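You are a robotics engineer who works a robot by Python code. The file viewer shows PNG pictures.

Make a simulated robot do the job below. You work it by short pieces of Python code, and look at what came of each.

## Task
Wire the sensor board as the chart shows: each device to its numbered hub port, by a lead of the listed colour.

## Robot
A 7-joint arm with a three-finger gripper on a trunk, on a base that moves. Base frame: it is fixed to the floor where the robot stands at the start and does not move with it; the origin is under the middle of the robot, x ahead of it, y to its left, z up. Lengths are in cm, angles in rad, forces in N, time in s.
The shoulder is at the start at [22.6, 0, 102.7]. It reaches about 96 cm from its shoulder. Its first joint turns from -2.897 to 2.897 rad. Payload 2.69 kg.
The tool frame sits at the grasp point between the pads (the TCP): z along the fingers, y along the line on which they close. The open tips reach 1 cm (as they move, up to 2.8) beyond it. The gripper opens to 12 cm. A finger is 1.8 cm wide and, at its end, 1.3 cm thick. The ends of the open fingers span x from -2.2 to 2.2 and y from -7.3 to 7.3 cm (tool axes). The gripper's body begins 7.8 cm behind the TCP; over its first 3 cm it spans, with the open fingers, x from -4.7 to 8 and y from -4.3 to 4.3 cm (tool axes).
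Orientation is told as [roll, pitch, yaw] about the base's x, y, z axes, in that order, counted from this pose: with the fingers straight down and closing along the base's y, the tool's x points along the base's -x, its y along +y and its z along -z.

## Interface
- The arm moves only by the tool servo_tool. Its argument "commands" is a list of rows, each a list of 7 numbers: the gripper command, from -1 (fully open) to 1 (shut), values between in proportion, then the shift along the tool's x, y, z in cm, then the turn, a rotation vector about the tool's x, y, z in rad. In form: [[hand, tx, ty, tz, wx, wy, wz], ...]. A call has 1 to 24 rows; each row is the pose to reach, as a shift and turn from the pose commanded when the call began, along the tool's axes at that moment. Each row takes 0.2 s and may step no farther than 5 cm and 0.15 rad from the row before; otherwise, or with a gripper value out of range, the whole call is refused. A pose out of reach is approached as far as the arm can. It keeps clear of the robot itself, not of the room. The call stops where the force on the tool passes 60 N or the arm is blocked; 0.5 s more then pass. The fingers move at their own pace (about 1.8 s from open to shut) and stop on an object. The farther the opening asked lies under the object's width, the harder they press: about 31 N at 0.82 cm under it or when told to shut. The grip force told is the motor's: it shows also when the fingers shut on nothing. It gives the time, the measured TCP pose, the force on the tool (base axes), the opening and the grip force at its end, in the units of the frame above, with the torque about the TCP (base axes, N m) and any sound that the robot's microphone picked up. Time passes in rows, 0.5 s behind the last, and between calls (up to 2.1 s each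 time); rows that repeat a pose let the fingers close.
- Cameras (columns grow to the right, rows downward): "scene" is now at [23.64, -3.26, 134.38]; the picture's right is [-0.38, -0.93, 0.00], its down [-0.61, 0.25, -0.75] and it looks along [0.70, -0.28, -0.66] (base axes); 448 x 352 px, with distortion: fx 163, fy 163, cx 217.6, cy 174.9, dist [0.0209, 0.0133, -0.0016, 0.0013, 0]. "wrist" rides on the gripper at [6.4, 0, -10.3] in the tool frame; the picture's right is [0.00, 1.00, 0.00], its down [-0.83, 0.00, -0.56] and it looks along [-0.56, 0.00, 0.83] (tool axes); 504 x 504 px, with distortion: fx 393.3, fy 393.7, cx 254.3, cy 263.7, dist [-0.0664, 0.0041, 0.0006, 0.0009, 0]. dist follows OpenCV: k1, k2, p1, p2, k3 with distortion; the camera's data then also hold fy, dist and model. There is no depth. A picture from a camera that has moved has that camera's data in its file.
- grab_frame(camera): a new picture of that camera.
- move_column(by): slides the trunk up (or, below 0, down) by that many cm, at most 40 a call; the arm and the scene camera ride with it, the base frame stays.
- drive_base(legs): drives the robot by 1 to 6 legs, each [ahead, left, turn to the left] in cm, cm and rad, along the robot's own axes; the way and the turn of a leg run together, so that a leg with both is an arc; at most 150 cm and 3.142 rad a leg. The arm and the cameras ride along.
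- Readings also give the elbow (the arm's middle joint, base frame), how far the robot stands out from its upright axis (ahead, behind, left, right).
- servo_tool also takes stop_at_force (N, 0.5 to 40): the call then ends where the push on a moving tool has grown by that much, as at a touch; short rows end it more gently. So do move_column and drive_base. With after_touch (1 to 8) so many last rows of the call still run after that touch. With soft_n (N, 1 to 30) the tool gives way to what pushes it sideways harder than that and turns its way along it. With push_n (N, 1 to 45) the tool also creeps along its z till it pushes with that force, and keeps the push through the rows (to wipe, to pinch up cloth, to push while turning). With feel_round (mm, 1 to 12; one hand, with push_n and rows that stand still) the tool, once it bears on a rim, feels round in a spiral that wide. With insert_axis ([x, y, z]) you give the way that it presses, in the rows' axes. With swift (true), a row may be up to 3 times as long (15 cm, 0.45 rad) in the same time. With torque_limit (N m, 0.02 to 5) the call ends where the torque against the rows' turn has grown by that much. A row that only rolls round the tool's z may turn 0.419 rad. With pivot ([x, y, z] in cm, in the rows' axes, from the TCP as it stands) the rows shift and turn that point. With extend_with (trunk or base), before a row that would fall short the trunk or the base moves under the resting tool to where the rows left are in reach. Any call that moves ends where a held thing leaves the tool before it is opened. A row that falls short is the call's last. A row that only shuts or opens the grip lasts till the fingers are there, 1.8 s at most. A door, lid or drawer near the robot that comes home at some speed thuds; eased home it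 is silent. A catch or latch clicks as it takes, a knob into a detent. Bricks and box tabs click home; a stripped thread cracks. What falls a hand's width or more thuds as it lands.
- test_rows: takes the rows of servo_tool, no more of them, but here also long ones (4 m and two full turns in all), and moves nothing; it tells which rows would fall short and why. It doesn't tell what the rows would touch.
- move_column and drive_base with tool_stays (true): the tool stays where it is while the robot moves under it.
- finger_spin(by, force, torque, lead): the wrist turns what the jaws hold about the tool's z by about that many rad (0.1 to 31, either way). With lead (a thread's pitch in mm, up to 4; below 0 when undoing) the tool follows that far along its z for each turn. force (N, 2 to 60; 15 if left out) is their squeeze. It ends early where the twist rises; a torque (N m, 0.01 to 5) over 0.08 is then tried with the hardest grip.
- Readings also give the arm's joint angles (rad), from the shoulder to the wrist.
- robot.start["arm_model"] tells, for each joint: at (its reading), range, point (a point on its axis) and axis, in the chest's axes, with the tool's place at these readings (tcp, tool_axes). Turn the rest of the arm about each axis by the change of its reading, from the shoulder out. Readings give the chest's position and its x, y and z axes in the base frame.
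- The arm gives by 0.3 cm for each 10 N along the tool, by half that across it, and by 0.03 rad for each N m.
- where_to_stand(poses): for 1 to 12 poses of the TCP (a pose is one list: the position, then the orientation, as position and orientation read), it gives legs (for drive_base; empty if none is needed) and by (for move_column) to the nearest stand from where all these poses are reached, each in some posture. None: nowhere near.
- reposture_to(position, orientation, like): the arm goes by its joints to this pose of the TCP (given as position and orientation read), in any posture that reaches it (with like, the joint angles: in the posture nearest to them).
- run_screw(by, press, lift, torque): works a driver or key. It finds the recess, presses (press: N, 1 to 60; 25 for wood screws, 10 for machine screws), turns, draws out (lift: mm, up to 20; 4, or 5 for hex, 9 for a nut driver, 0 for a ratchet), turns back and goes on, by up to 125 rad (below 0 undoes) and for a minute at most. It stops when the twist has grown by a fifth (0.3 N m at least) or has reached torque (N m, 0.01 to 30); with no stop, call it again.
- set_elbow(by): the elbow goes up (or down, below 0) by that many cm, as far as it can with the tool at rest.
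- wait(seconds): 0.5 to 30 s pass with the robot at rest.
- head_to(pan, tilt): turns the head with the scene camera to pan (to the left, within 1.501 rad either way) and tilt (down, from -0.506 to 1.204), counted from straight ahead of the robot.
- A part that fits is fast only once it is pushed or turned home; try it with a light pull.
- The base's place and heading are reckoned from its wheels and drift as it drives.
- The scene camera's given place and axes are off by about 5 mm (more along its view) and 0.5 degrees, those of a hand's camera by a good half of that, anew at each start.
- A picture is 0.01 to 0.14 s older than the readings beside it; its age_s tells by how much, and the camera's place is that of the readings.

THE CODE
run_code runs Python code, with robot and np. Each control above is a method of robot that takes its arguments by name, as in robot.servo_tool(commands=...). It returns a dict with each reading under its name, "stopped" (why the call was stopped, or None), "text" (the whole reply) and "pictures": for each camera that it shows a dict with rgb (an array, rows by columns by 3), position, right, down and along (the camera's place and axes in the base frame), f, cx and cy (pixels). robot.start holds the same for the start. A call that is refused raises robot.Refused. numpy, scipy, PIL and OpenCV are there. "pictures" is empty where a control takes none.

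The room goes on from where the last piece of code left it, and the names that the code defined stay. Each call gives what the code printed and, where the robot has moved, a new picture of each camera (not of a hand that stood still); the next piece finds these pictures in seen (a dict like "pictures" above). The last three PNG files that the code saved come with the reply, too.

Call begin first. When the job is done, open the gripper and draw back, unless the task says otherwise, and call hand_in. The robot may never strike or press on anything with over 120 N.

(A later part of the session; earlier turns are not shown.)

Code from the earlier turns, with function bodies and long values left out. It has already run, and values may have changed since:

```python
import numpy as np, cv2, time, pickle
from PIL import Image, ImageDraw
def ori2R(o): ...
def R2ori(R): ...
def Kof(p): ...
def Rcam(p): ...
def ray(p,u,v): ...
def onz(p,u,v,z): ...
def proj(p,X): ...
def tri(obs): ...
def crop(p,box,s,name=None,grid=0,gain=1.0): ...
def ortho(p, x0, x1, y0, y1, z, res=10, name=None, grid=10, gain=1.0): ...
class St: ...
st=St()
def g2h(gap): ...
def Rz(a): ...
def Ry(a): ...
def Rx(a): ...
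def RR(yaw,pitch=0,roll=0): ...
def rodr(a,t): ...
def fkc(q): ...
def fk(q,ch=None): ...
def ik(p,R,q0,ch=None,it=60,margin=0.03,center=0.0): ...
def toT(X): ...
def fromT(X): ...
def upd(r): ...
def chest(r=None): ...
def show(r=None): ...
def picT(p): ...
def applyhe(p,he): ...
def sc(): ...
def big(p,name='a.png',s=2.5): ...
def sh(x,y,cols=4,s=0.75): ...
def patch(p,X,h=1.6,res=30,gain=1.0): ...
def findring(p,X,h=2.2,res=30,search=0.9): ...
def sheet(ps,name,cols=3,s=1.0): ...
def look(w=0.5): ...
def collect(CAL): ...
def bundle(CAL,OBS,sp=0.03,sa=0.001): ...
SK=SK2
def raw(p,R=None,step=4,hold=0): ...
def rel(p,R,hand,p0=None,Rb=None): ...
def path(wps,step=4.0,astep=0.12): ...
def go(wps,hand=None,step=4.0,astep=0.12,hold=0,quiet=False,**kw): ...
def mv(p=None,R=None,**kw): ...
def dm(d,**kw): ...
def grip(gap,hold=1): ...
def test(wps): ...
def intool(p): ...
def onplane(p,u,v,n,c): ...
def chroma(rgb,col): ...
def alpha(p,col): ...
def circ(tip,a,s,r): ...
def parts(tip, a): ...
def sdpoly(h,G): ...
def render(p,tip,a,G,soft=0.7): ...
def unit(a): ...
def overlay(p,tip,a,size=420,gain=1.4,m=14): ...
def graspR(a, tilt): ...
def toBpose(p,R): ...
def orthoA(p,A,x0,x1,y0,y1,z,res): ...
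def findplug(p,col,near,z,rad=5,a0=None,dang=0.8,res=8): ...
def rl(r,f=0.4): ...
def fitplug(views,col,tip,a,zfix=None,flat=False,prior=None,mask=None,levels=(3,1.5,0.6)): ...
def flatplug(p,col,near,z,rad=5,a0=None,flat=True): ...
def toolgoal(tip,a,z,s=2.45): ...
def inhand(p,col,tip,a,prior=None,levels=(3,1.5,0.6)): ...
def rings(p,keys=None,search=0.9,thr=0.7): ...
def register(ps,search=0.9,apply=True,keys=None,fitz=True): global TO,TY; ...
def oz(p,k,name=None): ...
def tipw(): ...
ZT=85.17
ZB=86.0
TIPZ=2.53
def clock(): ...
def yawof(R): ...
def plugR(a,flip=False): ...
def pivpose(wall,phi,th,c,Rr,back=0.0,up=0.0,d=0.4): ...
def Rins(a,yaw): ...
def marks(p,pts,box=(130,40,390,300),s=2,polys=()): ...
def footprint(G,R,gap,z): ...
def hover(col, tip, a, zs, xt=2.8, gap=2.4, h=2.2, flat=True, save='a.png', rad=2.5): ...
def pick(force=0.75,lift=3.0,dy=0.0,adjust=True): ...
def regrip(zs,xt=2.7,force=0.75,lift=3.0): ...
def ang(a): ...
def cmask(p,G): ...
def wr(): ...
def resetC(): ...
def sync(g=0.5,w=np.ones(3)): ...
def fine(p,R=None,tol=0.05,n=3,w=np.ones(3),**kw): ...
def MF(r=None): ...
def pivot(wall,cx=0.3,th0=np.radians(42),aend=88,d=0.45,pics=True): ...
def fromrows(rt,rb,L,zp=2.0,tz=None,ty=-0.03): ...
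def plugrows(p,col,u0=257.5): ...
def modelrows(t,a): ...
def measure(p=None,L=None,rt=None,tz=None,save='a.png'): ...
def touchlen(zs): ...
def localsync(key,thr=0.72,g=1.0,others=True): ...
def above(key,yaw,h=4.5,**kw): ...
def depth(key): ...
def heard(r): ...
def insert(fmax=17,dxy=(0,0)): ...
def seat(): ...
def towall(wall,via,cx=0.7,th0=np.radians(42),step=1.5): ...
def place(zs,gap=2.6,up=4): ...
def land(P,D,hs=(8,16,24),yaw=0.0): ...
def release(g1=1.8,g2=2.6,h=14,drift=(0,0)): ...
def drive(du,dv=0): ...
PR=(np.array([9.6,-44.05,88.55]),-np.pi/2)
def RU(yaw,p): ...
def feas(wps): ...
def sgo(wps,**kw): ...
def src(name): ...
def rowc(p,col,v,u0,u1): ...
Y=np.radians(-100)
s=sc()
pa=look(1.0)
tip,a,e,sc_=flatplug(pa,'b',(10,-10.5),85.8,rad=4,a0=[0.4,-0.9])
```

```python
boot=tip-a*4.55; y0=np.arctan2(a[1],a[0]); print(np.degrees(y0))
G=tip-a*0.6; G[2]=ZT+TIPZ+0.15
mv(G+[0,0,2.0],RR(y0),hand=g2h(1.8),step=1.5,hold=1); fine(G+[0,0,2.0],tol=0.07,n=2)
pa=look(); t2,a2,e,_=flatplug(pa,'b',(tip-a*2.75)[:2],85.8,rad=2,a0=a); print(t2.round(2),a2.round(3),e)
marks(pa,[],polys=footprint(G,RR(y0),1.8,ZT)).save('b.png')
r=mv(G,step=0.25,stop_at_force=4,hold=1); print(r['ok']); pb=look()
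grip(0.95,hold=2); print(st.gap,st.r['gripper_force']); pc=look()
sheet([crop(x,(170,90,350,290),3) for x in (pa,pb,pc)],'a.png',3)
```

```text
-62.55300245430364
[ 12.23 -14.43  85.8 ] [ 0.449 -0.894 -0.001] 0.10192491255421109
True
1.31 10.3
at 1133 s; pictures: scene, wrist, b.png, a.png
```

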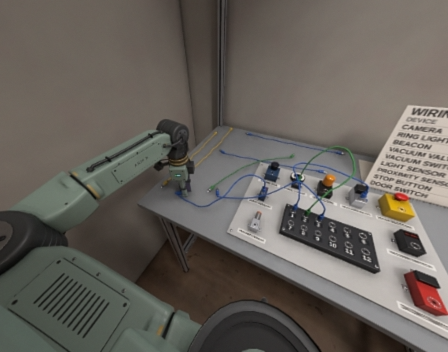

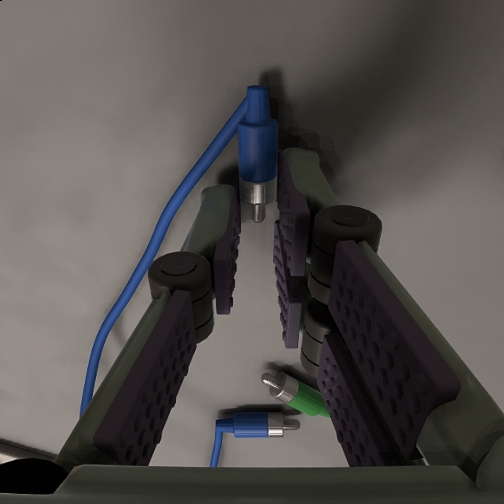

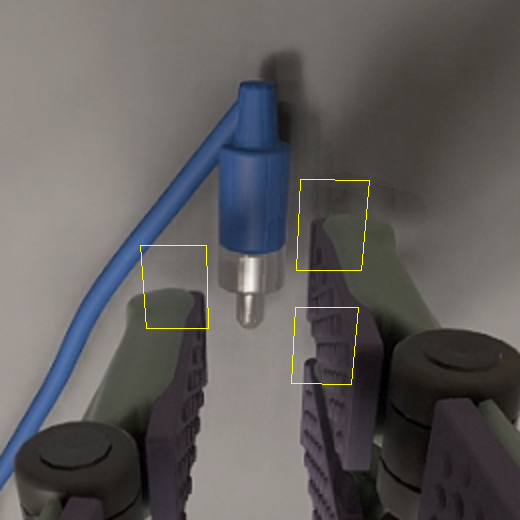

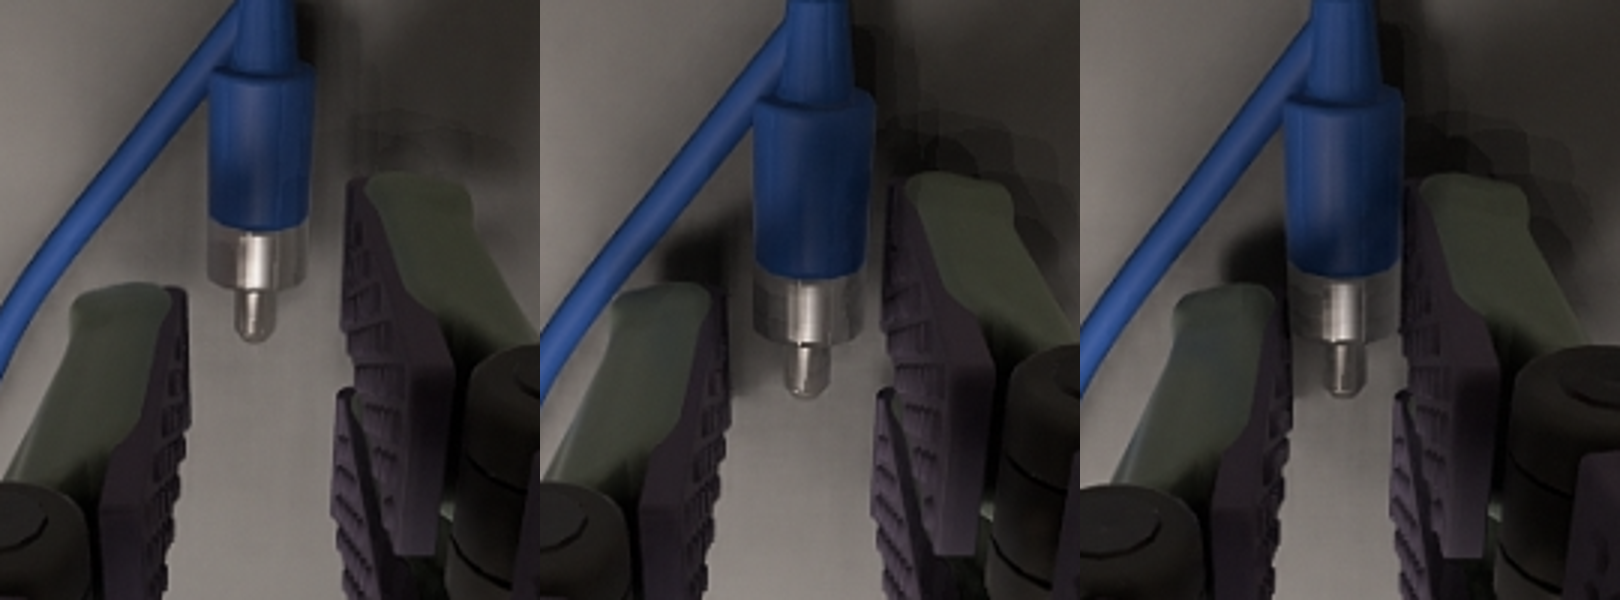

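```python
z=G[2]; wps=[]
for f in np.linspace(0,1,12):
    y=y0+np.radians(132)*f; d=np.array([np.cos(y),np.sin(y),0]); P=boot+np.array([-0.8,-0.8,0])*f+d*3.95; P[2]=z+0.3
    wps.append((P,RR(y)))
r=sgo(wps,step=1,astep=0.08,hold=2); print(r['ok']); pa=look()
dm([0,0,-0.3],step=0.1,stop_at_force=4); grip(1.9,hold=1); dm([0,0,4],step=1.5); pb=look(1.0)
tip,a,e,_=flatplug(pb,'b',(boot[:2]+[0,1]),85.8,rad=4,a0=d); print(tip.round(2),a.round(3),e)
sheet([pa,pb],'a.png',2,1.3)
```

```text
True
STOPPED: stopped in row 3: the force on the tool changed by as much as was asked; the commanded pose now lies on the row's line, as far along as the tool got
[10.74 -7.38 85.8 ] [0.232 0.973 0.005] 0.011684880384443172
at 1146 s; pictures: scene, wrist, a.png
```

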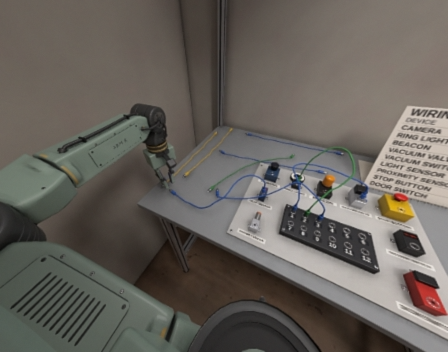

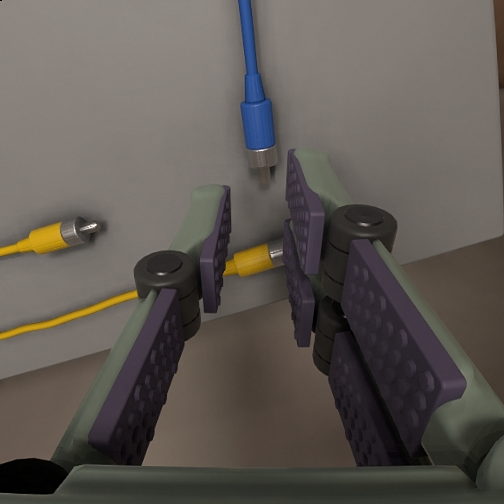

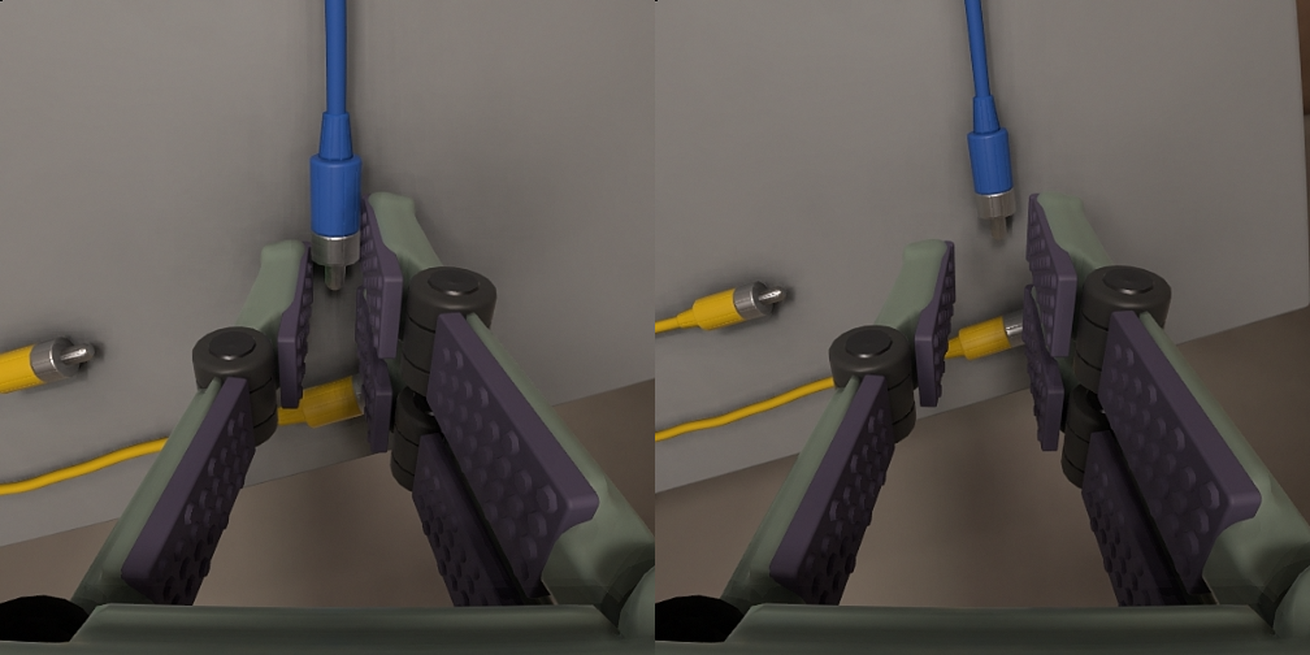

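```python
P=np.array([10,-10.5,93.])
r=sgo([(P,RR(0.6)),(P,RR(-0.6)),(P,RR(-1.7))],step=2,astep=0.13); print(r['ok'])
h=hover('b',tip,a,ZT,xt=3.0,gap=2.2); 
t,aa=pick(); show()
overlay(intool(st.pic),t,aa,450).save('b.png')
```

```text
True
   plug [10.8  -7.11 85.82] [0.233 0.972 0.014] e 0.014 s 0.84
   touch: tips over surface 0.23 stopped True
   caged [ 2.86 -0.1   2.01] [ 1.   -0.01 -0.01] 0.01
   gap 1.28 gf 16.3
   in hand [ 2.87 -0.    1.97] [ 1.    0.   -0.03] 0.021 gap 1.28
t 1162.4 p [10.36 -9.93 90.84] ori [ 0.    -0.    -1.811] F [ 0.7 -0.2 -0.1] T [ 0.02  0.02 -0.03] gap 1.28 gf 16.8
   q [-1.768, 1.681, 1.395, 1.78, -1.717, -1.719, 1.792] elb [-25.4 -12.8 108.5] trunk -0.3 STOP None
   + mean force [0.07, -0.11, -0.44]
at 1162 s; pictures: scene, wrist, a.png, b.png
```

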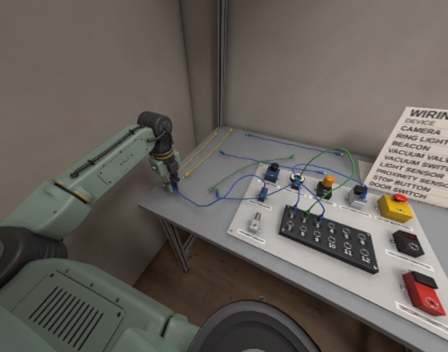

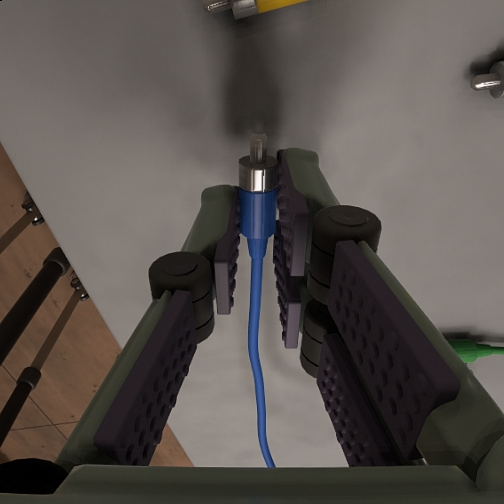

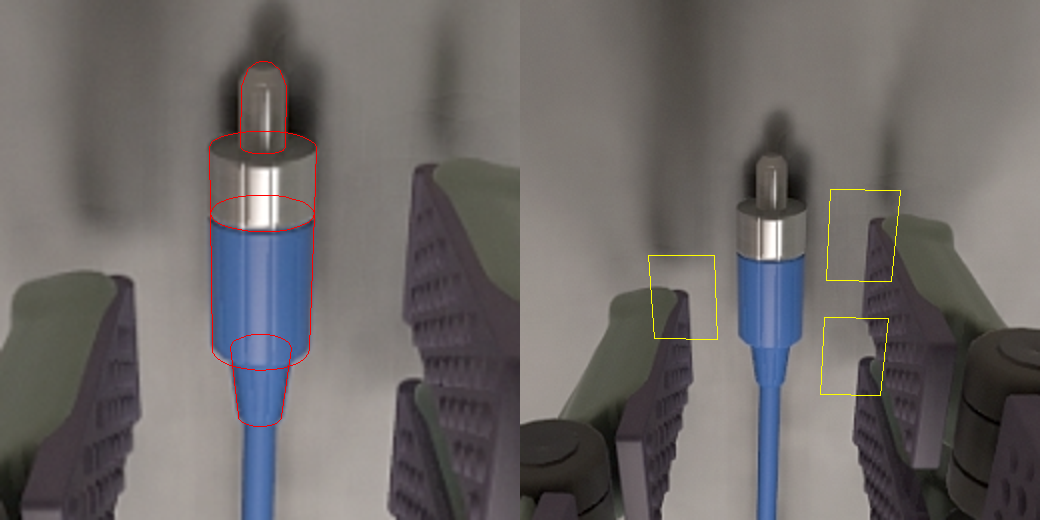

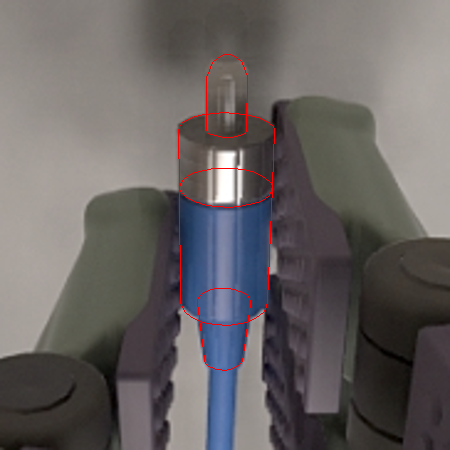

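```python
Y=-np.pi/2
via=[(np.array([10,-15,98.]),RR(Y,0)),(np.array([9.6,-32,99.]),RR(Y,-0.2)),(np.array([9.6,-44,98.]),RR(Y,-0.6))]
print(feas(via))
towall(PR,via); show()
p=look(); big(p,'a.png',1.8); s=sc(); crop(s,(200,130,360,260),6,'b.png')
```

```text
True
t 1170.9 p [  9.55 -45.7   93.67] ori [ 0.004 -0.738 -1.575] F [-0.1  0.1  0.2] T [0.02 0.03 0.  ] gap 1.28 gf 16.3
   q [-1.644, 1.497, 1.314, 2.276, -2.274, -1.367, 0.941] elb [-21.1 -12.5 102.2] trunk -0.3 STOP None
   + ok True
at 1172 s; pictures: scene, wrist, a.png, b.png
```

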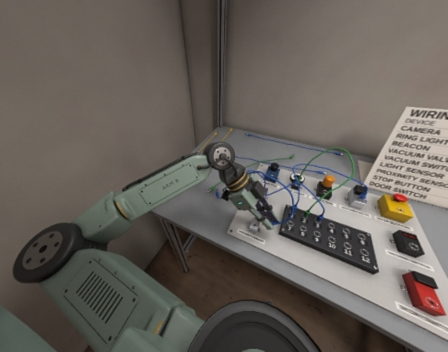

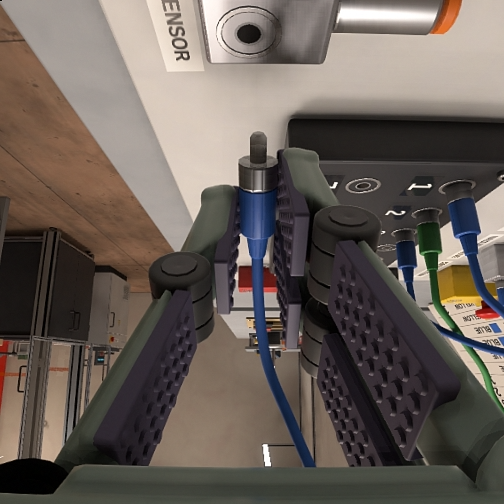

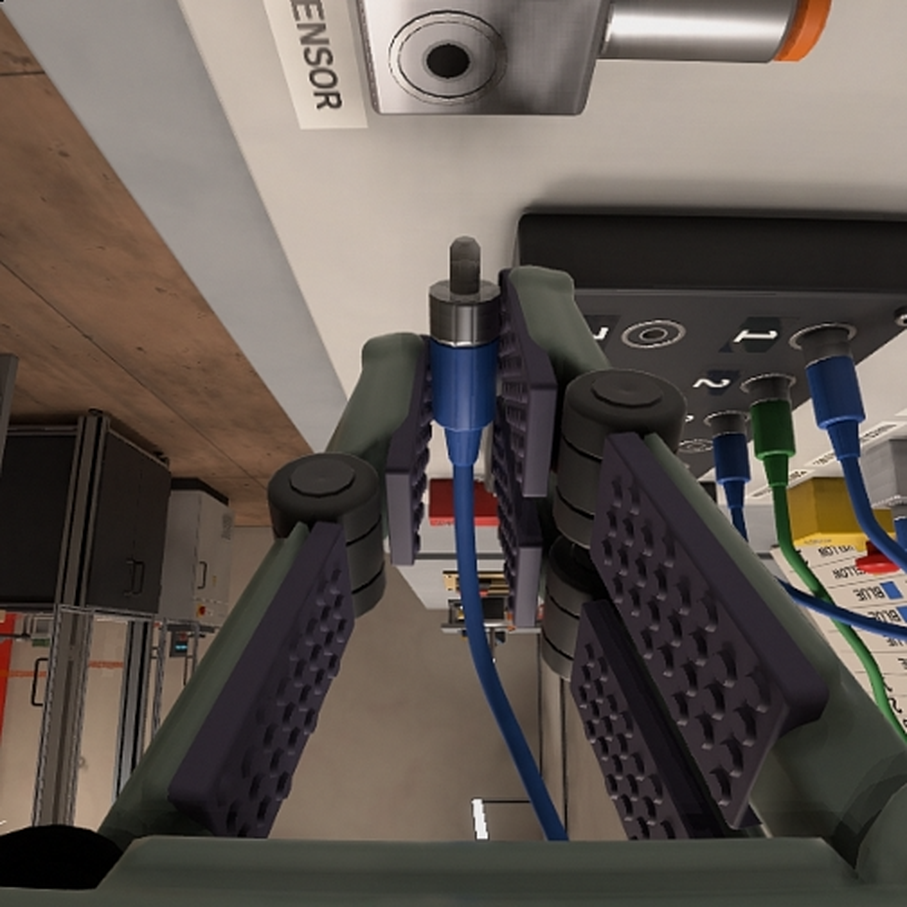

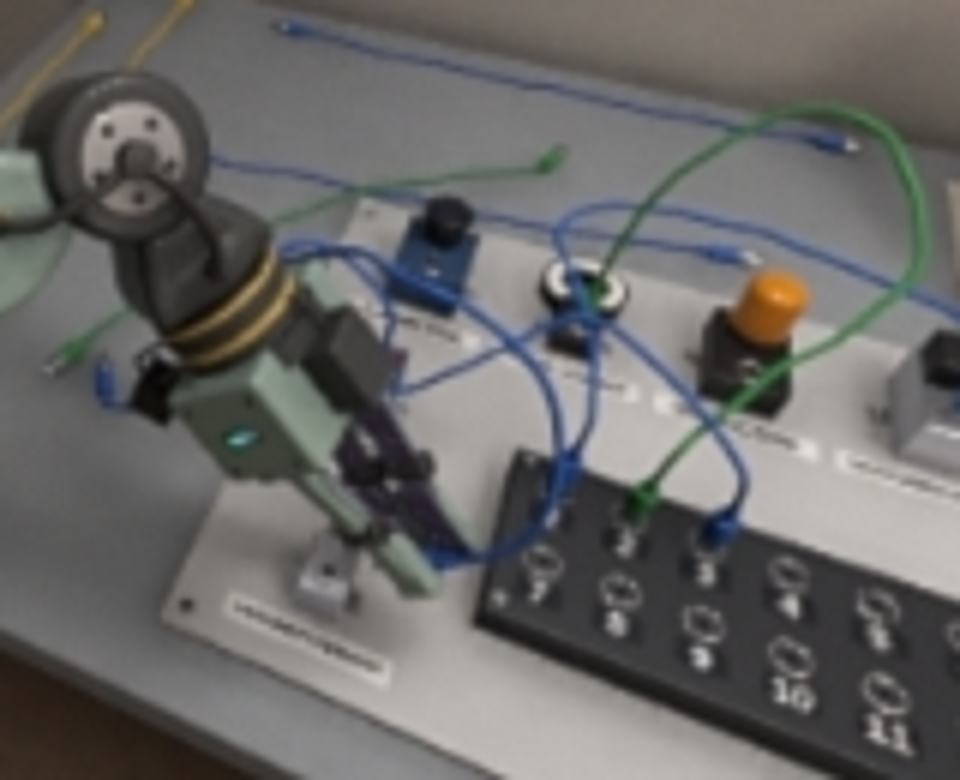

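```python
print(onz(p,210,63.5,88.55).round(2),onz(p,322,63.5,88.55).round(2),onz(p,248.5,33.5,88.7).round(2), rings(p,['prox','p7'],0.8,thr=0.5))
seq=pivot(PR); st.L-=0.12
show()
sheet(seq,'b.png',3,0.8)
t,a=measure()
```

```text
[  8.11 -43.97  88.55] [ 11.46 -43.96  88.55] [  9.27 -42.69  88.7 ] {'prox': (array([  9.29 , -42.703,  88.7  ]), np.float64(0.5631992424499495)), 'p7': (array([ 15.049, -52.836,  88.355]), np.float64(0.88793473239407))}
   piv 0.2 F [ -1.1 -10.8   1.6] gap 1.34
   piv 0.45 F [  1.6 -13.4   1.4] gap 1.27
   piv 0.72 F [-1.  -2.8 -0. ] gap 1.27
   piv 1.0 F [-0.2 -6.1  1.6] gap 1.27
t 1183.9 p [  9.54 -45.42  94.32] ori [ 0.002 -0.084 -1.568] F [0.4 0.3 0.4] T [ 0.02 -0.02 -0.01] gap 1.27 gf 16.6
   q [-1.41, 1.881, 1.227, 2.346, -2.077, -1.515, 0.59] elb [-13.4 -15.5 115.7] trunk 0.3 STOP None
   + ok True
   measure rows 191.3 169.6 uc 256.9 tip [ 0.63 -0.03  4.09] ang 97.4 pivot x 0.9 gap 1.27
at 1185 s; pictures: scene, wrist, b.png, a.png
```

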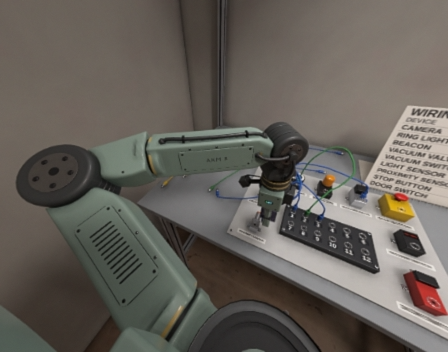

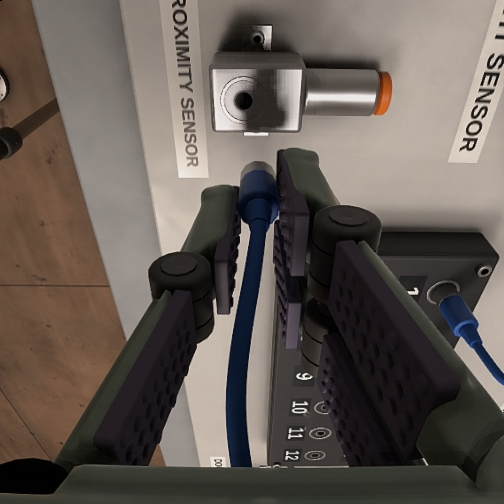

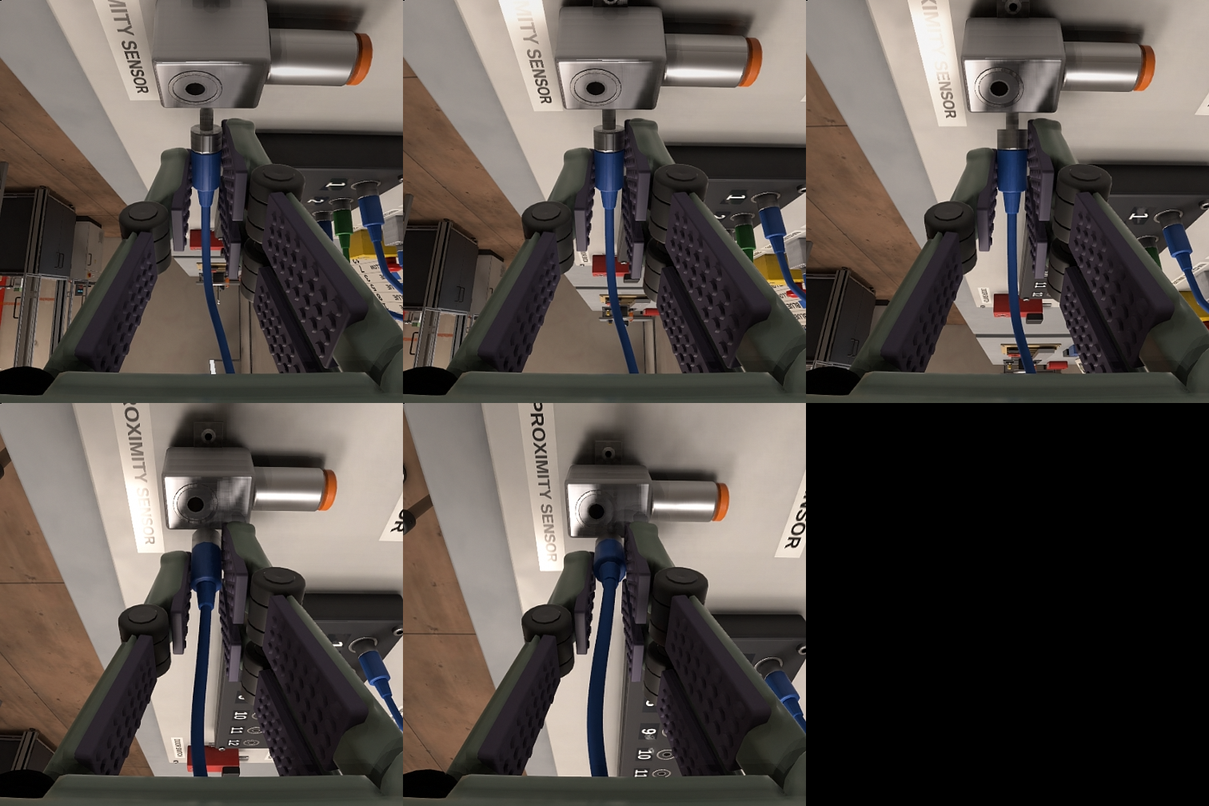

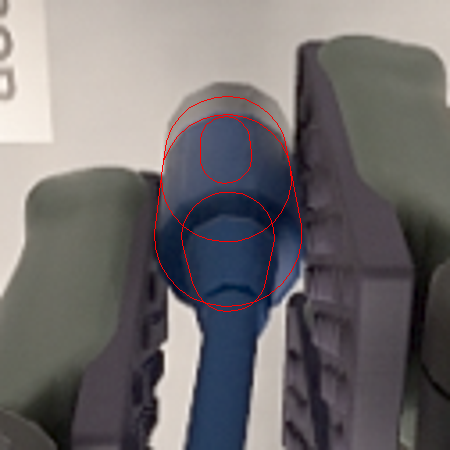

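```python
wps=[(np.array([9.5,-45,104.]),RR(-np.pi/2,-0.05)),(np.array([14,-50,110.]),RR(-0.5,-0.2)),(np.array([19,-60,112.]),RR(0,-0.25)),(np.array([19.5,-69,110.]),RR(0,-0.2))]
print(feas(wps))
r=sgo(wps,step=1.5,astep=0.08,hold=1); s1=sc()
r=sgo([(np.array([20,-68.5,100.]),RR(0,-0.08))],step=0.5,stop_at_force=6,hold=2); show()
p=look(); s=sc(); sheet([crop(x,(230,110,400,260),4.5) for x in (s1,s)],'b.png',2)
t,a=measure(p)
```

```text
True
t 1197.3 p [ 19.89 -68.4  100.02] ori [ 0.004 -0.079  0.004] F [ 0.2  0.1 -0.1] T [ 0.04 -0.01 -0.01] gap 1.27 gf 16.6
   q [-0.517, 1.895, 1.271, 1.864, -1.892, -1.74, -1.405] elb [  9.6 -34.3 115.9] trunk 0.3 STOP None
   + mean force [0.1, 0.14, -0.24]
   + ok True
   measure rows 197.8 169.4 uc 257.8 tip [ 0.87 -0.    4.1 ] ang 90.6 pivot x 0.89 gap 1.27
at 1198 s; pictures: scene, wrist, b.png, a.png
```

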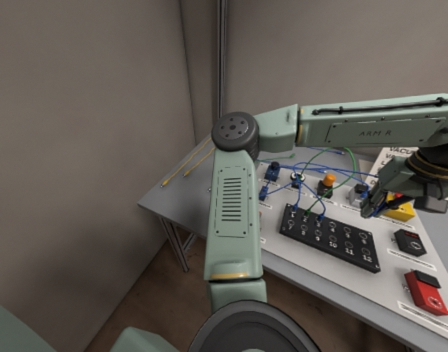

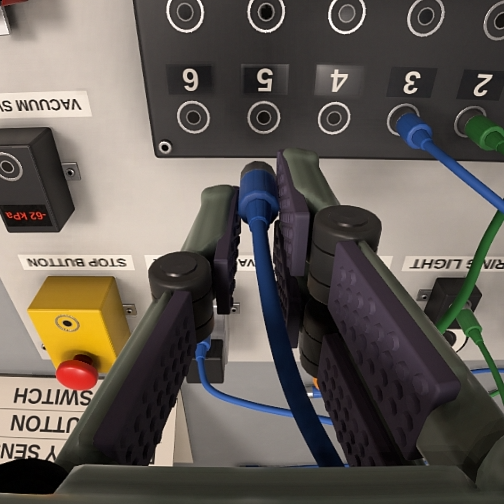

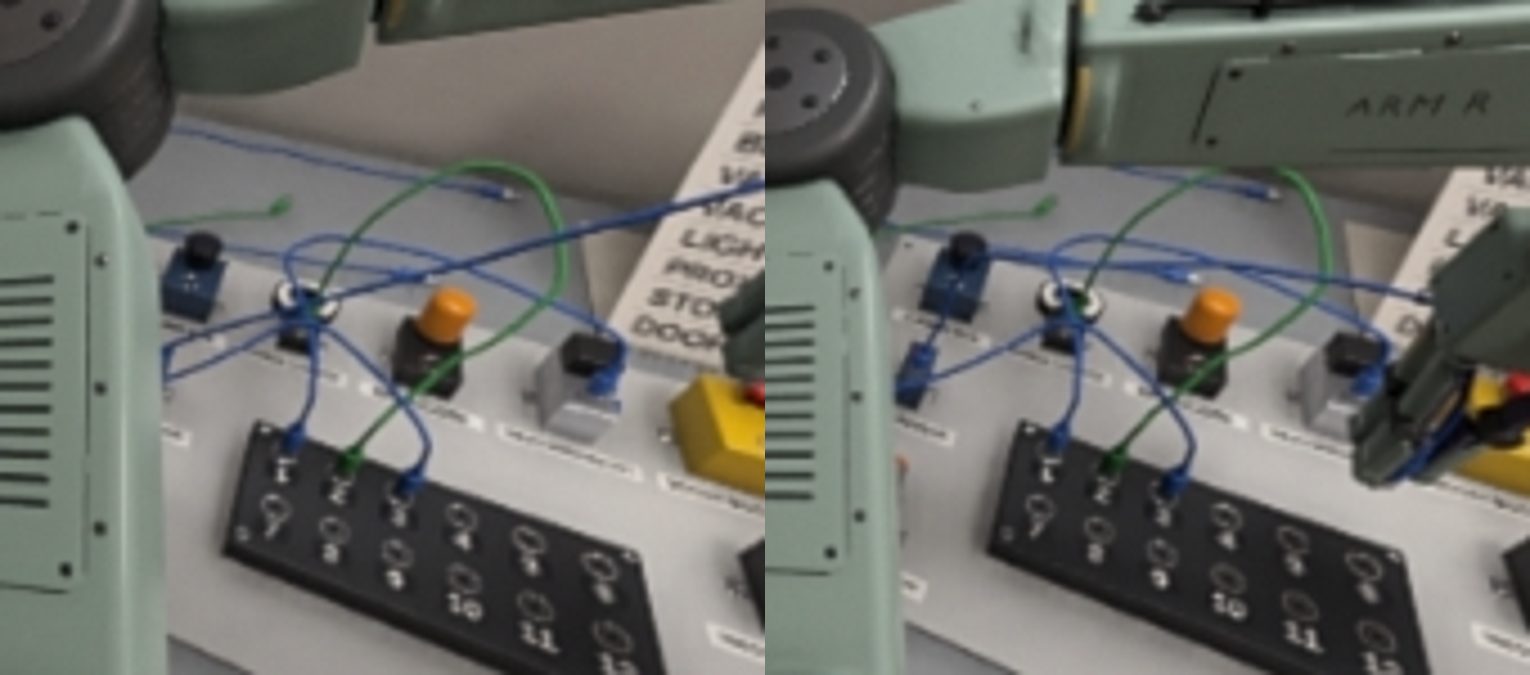

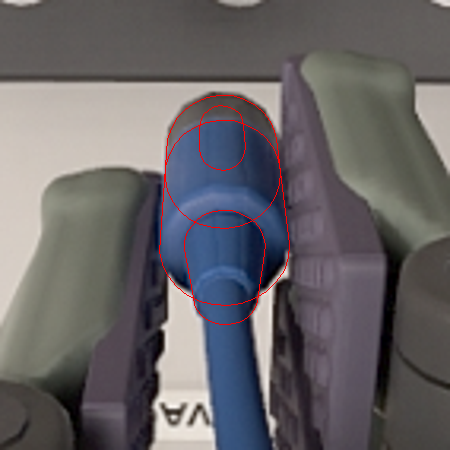

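```python
r=above('p5',0.0,h=3.6,step=0.5,stop_at_force=6); print(r['ok'])
t,a=measure(save='b.png')
r=above('p5',0.0,h=3.0,step=0.5,stop_at_force=6); p=st.pic
ok=insert(); show()
sheet([crop(p,(150,40,370,280),2.5),crop(st.pre,(190,100,330,280),3.33),crop(st.post,(190,100,330,280),3.33)],'a.png',3)
```

```text
rings {'p6': np.float64(0.97), 'p4': np.float64(0.97), 'p5': np.float64(0.91)} off [0.11 0.01 0.  ] corr [-0.15 -0.03 -0.04]
   rings {'p6': np.float64(0.98), 'p4': np.float64(0.98), 'p5': np.float64(0.97)} off [ 0.21 -0.06  0.  ] corr [ 0.07 -0.02  0.12]
True
   measure rows 197.8 169.6 uc 257.4 tip [ 0.86 -0.02  4.1 ] ang 90.8 pivot x 0.88 gap 1.27
   rings {'p6': np.float64(0.97), 'p4': np.float64(0.96), 'p5': np.float64(0.91)} off [ 0.14 -0.12  0.  ] corr [ 0.07  0.21 -0.05]
   rings {'p6': np.float64(0.98), 'p4': np.float64(0.96), 'p5': np.float64(0.88)} off [ 0.17 -0.17  0.  ] corr [0.   0.02 0.07]
   rings {'p6': np.float64(0.97), 'p4': np.float64(0.92)} off [ 0.1  -0.08  0.  ] corr [ 0.06 -0.07 -0.07]
   SOUND heard snap
   depth,Fz,Fxy [(-0.17, -0.2, 0.5), (-0.08, 0.1, 0.6), (-0.08, 1.1, 0.5), (0.19, 4.2, 1.9), (0.24, 5.5, 3.2), (0.36, 7.9, 1.6), (0.41, 9.1, 1.5), (0.81, 8.1, 3.8)] snap True
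t 1213.3 p [ 20.78 -68.16  91.69] ori [0.    0.009 0.001] F [2.4 2.6 7.9] T [ 0.11 -0.06 -0.02] gap 1.27 gf 16.7
   q [-0.515, 1.77, 1.405, 1.878, -1.822, -1.669, -1.377] elb [ 10.7 -33.6 110.9] trunk 0.3 STOP None
   + mean force [2.85, 2.53, 8.07]
   + heard snap
   + ok True
Traceback (most recent call last):
  File "code127", line 5, in <module>
    sheet([crop(p,(150,40,370,280),2.5),crop(st.pre,(190,100,330,280),3.33),crop(st.post,(190,100,330,280),3.33)],'a.png',3)
    ~~~~~^^^^^^^^^^^^^^^^^^^^^^^^^^^^^^^^^^^^^^^^^^^^^^^^^^^^^^^^^^^^^^^^^^^^^^^^^^^^^^^^^^^^^^^^^^^^^^^^^^^^^^^^^^^^^^^^^^^
ValueError: all the input array dimensions except for the concatenation axis must match exactly, but along dimension 0, the array at index 0 has size 600 and the array at index 1 has size 599
at 1213 s; pictures: scene, wrist, b.png
```

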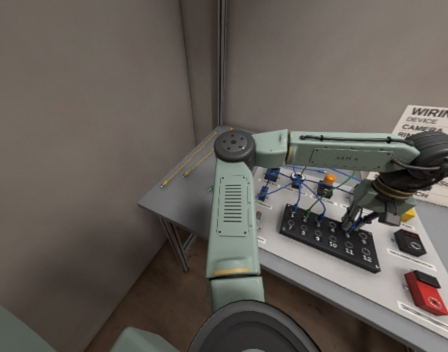

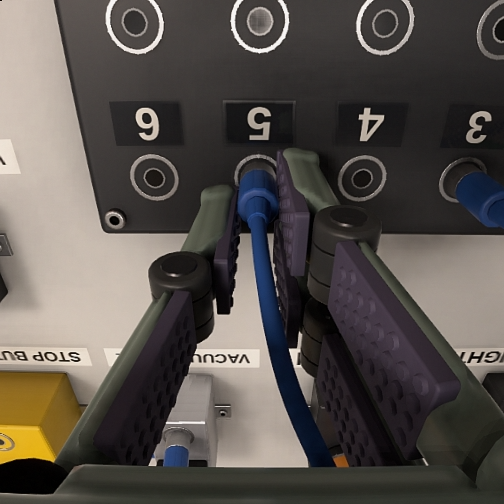

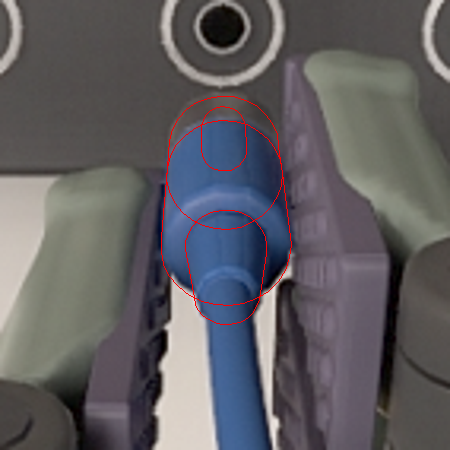

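```python
ok=seat(); print(ok)
if ok:
    release(h=16,drift=(-4,0)); show()
    p1=look(); s1=sc()
    r=sgo([(np.array([12,-55,110.]),RR(0,-0.2))],step=1.5,hold=1); show()
    p=look(); big(p,'a.png',1.8); s=sc(); crop(s,(220,120,420,280),6,'b.png')
```

```text
pressed [ 1.4  0.2 12.7] depth 0.92
   pulled [ 1.7  2.3 -3.7] depth 0.92
True
STOPPED: stopped in row 9: the force on the tool changed by as much as was asked; the commanded pose now lies on the row's line, as far along as the tool got
   released False [ 0.3  0.1 -0.6]
t 1228.6 p [ 19.83 -68.11  97.86] ori [-0.001  0.01   0.   ] F [ 0.3  0.1 -0.6] T [-0.04  0.02  0.01] gap 2.58 gf 0.3
   q [-0.51, 1.845, 1.297, 1.836, -1.923, -1.754, -1.382] elb [ 10.  -34.2 113.9] trunk 0.5 STOP stopped in row 9: the force on the tool changed by as much as was asked; the commanded pose now lies on the row's line, as far along as the tool got
   + stopped in row 9 the force on the tool changed by as much as was asked; the commanded pose now lies on the row's line, as far along as the tool got
   + ok False
   SOUND heard pop, thud
t 1232.5 p [ 11.96 -55.31 110.  ] ori [ 0.001 -0.195 -0.002] F [ 0.1 -0.3 -0.2] T [-0.03 -0.01  0.  ] gap 2.58 gf 0.0
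   q [-0.97, 1.963, 0.86, 2.1, -2.103, -1.862, -1.326] elb [ -1.1 -23.1 119. ] trunk 0.5 STOP None
   + heard pop, thud
   + ok True
at 1233 s; pictures: scene, wrist, a.png, b.png
```

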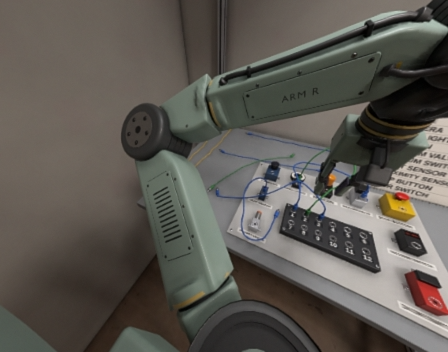

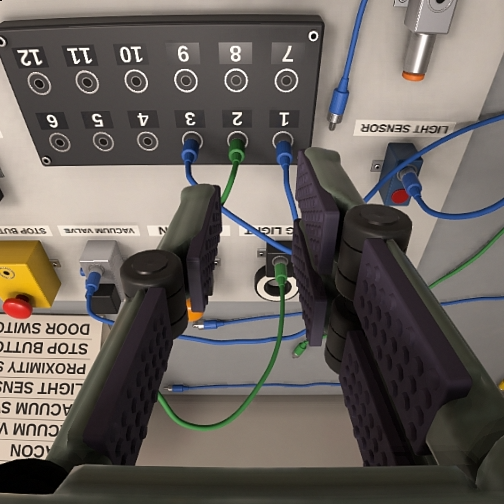

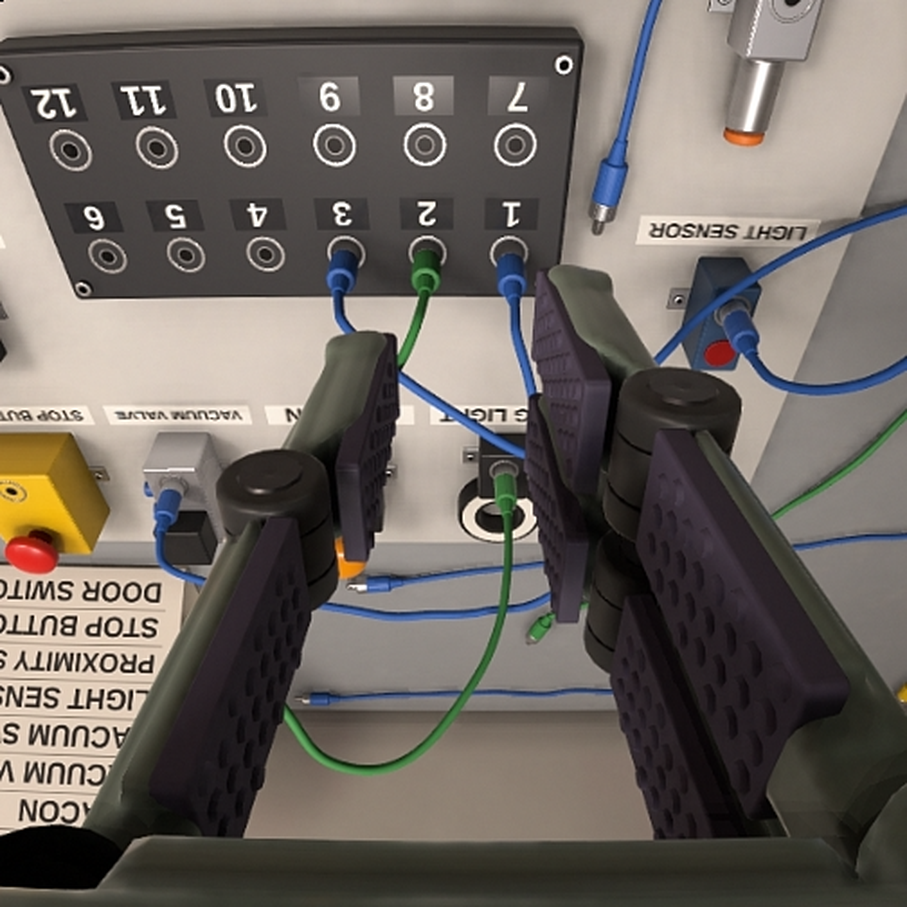

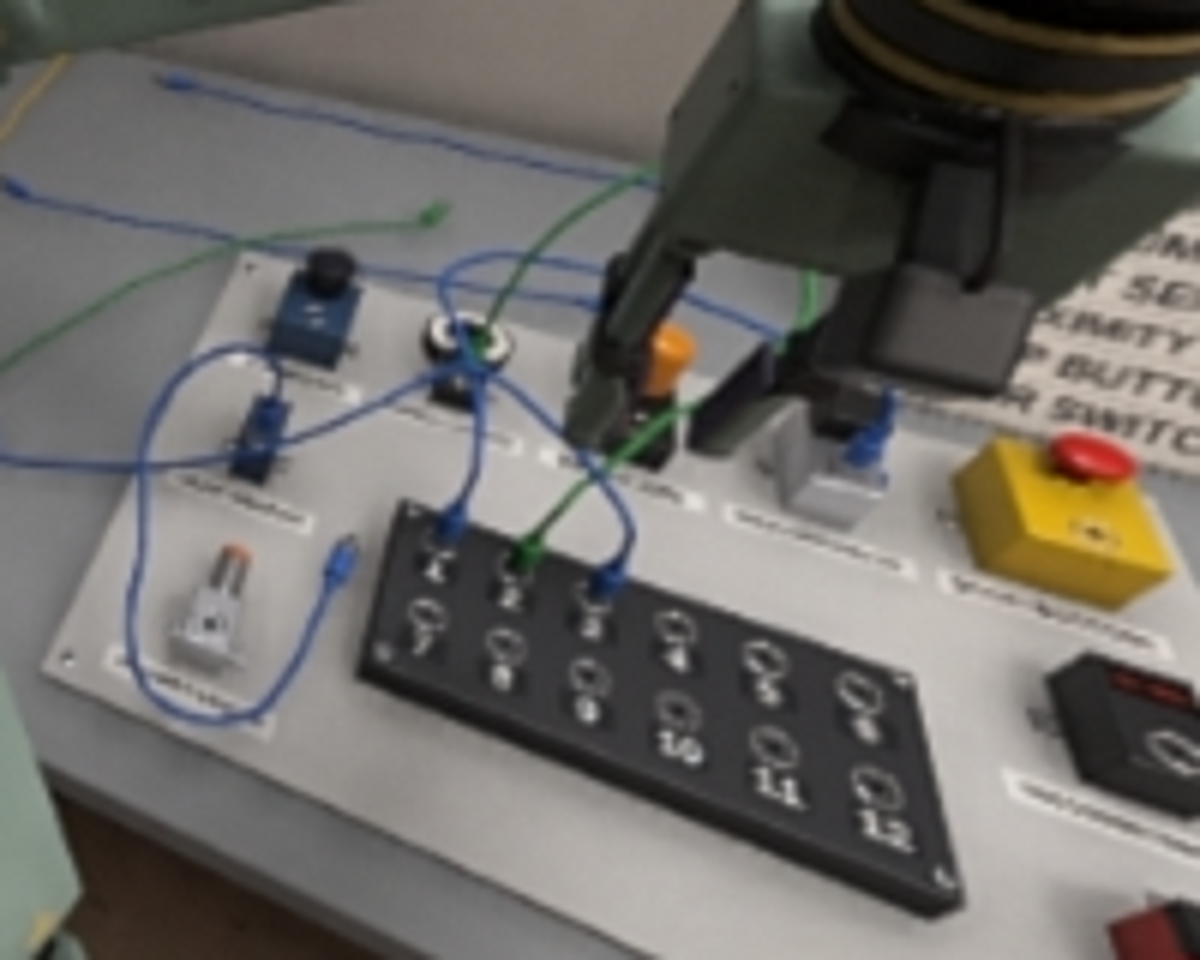

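```python
st.used.discard('p5')
big(p1,'a.png',1.8); crop(s1,(250,130,430,270),6,'b.png',gain=1.4)
```

```text
at 1233 s; pictures: a.png, b.png
```

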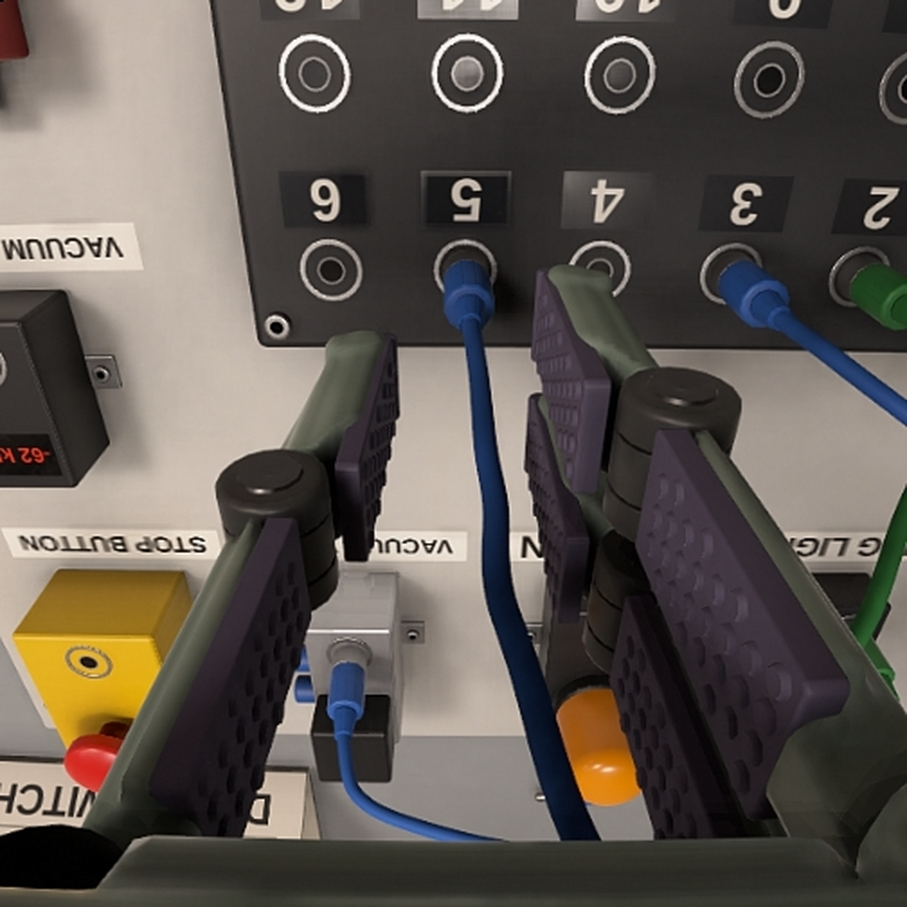

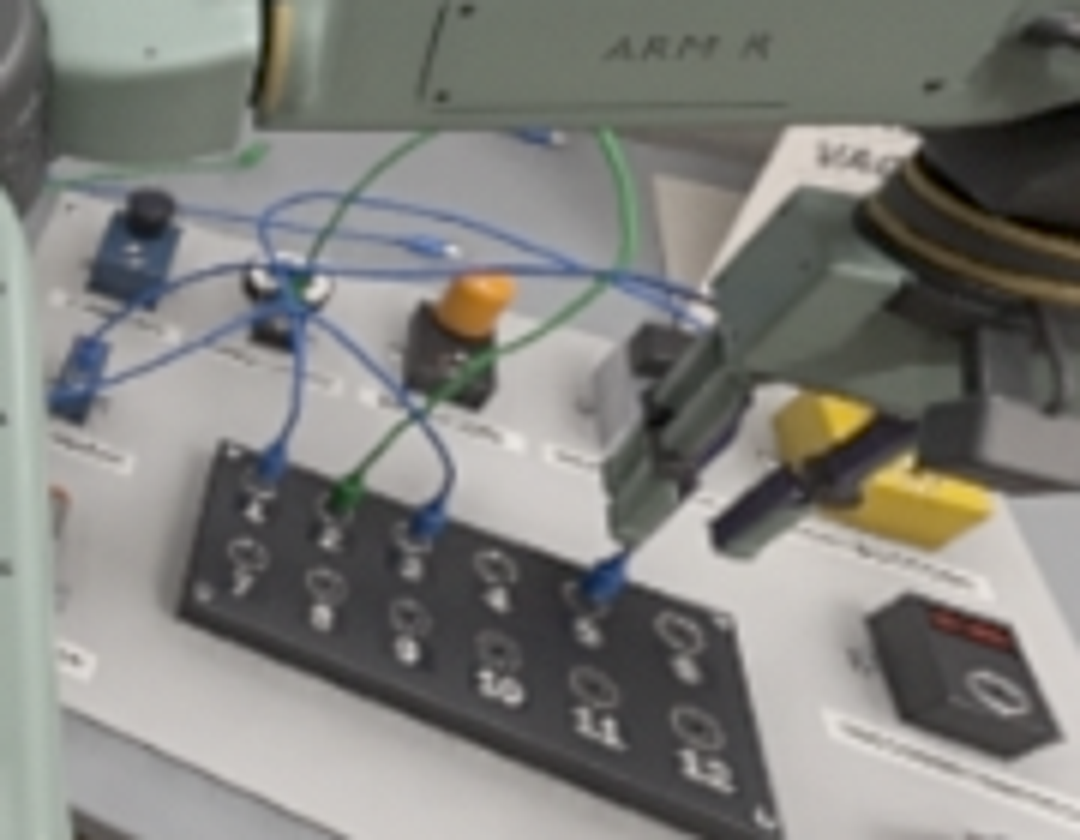

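```python
code='''
def unhand(up=3.8,fwd=6.0,g1=1.8,g2=2.8,side=0.0):
    # open, rise over the plug tops, leave along the tool's +x (the cable leaves at the rear); halts at any stop
    grip(g1,hold=1); r=dm([0,0,up],step=0.3,stop_at_force=5,hold=1)
    if not r['ok']: print('   stop on the way up',MF().round(1)); return False
    grip(g2,hold=1); x=unit([st.CR[0,0],st.CR[1,0],0]); y=np.array([x[1],-x[0],0])
    r=dm(x*fwd+y*side,step=0.3,stop_at_force=4.5,hold=2); print('   out',r['ok'],MF().round(1))
    return r['ok']
def sheet(ps,name,cols=3,s=1.0):
    ims=[Image.fromarray(p['rgb']) if isinstance(p,dict) else p for p in ps]
    if s!=1.0: ims=[i.resize((int(i.width*s),int(i.height*s)),Image.LANCZOS) for i in ims]
    w=max(i.width for i in ims);h=max(i.height for i in ims); rows=(len(ims)+cols-1)//cols
    o=Image.new('RGB',(w*cols,h*rows))
    for k,i in enumerate(ims): o.paste(i,((k%cols)*w,(k//cols)*h))
    o.save(name)
'''
open('lib20.py','w').write(code); exec(code)
p=look(); register([p],search=0.9,keys=[k for k in SK if k not in st.used]); resetC(); p=look()
tip,a,e,_=flatplug(p,'b',(16.5,-48),ZB+0.625,rad=4,a0=[1,0]); print(tip.round(2),a.round(3),e)
print('hub edge',onz(p,322,30,88.2).round(2),onz(p,309,155,88.2).round(2))
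ortho(p,8,30,-58,-36,86.3,36,'a.png',grid=2)
```

```text
register: n 10 shift [-0.033 -0.075 -0.119] yaw 0.0073 med px 0.09 max 7.5
[ 19.74 -48.49  86.62] [ 0.993 -0.116  0.   ] 0.031668149823834514
hub edge [ 11.36 -50.42  88.2 ] [ 21.28 -50.42  88.2 ]
at 1234 s; pictures: scene, wrist, a.png
```

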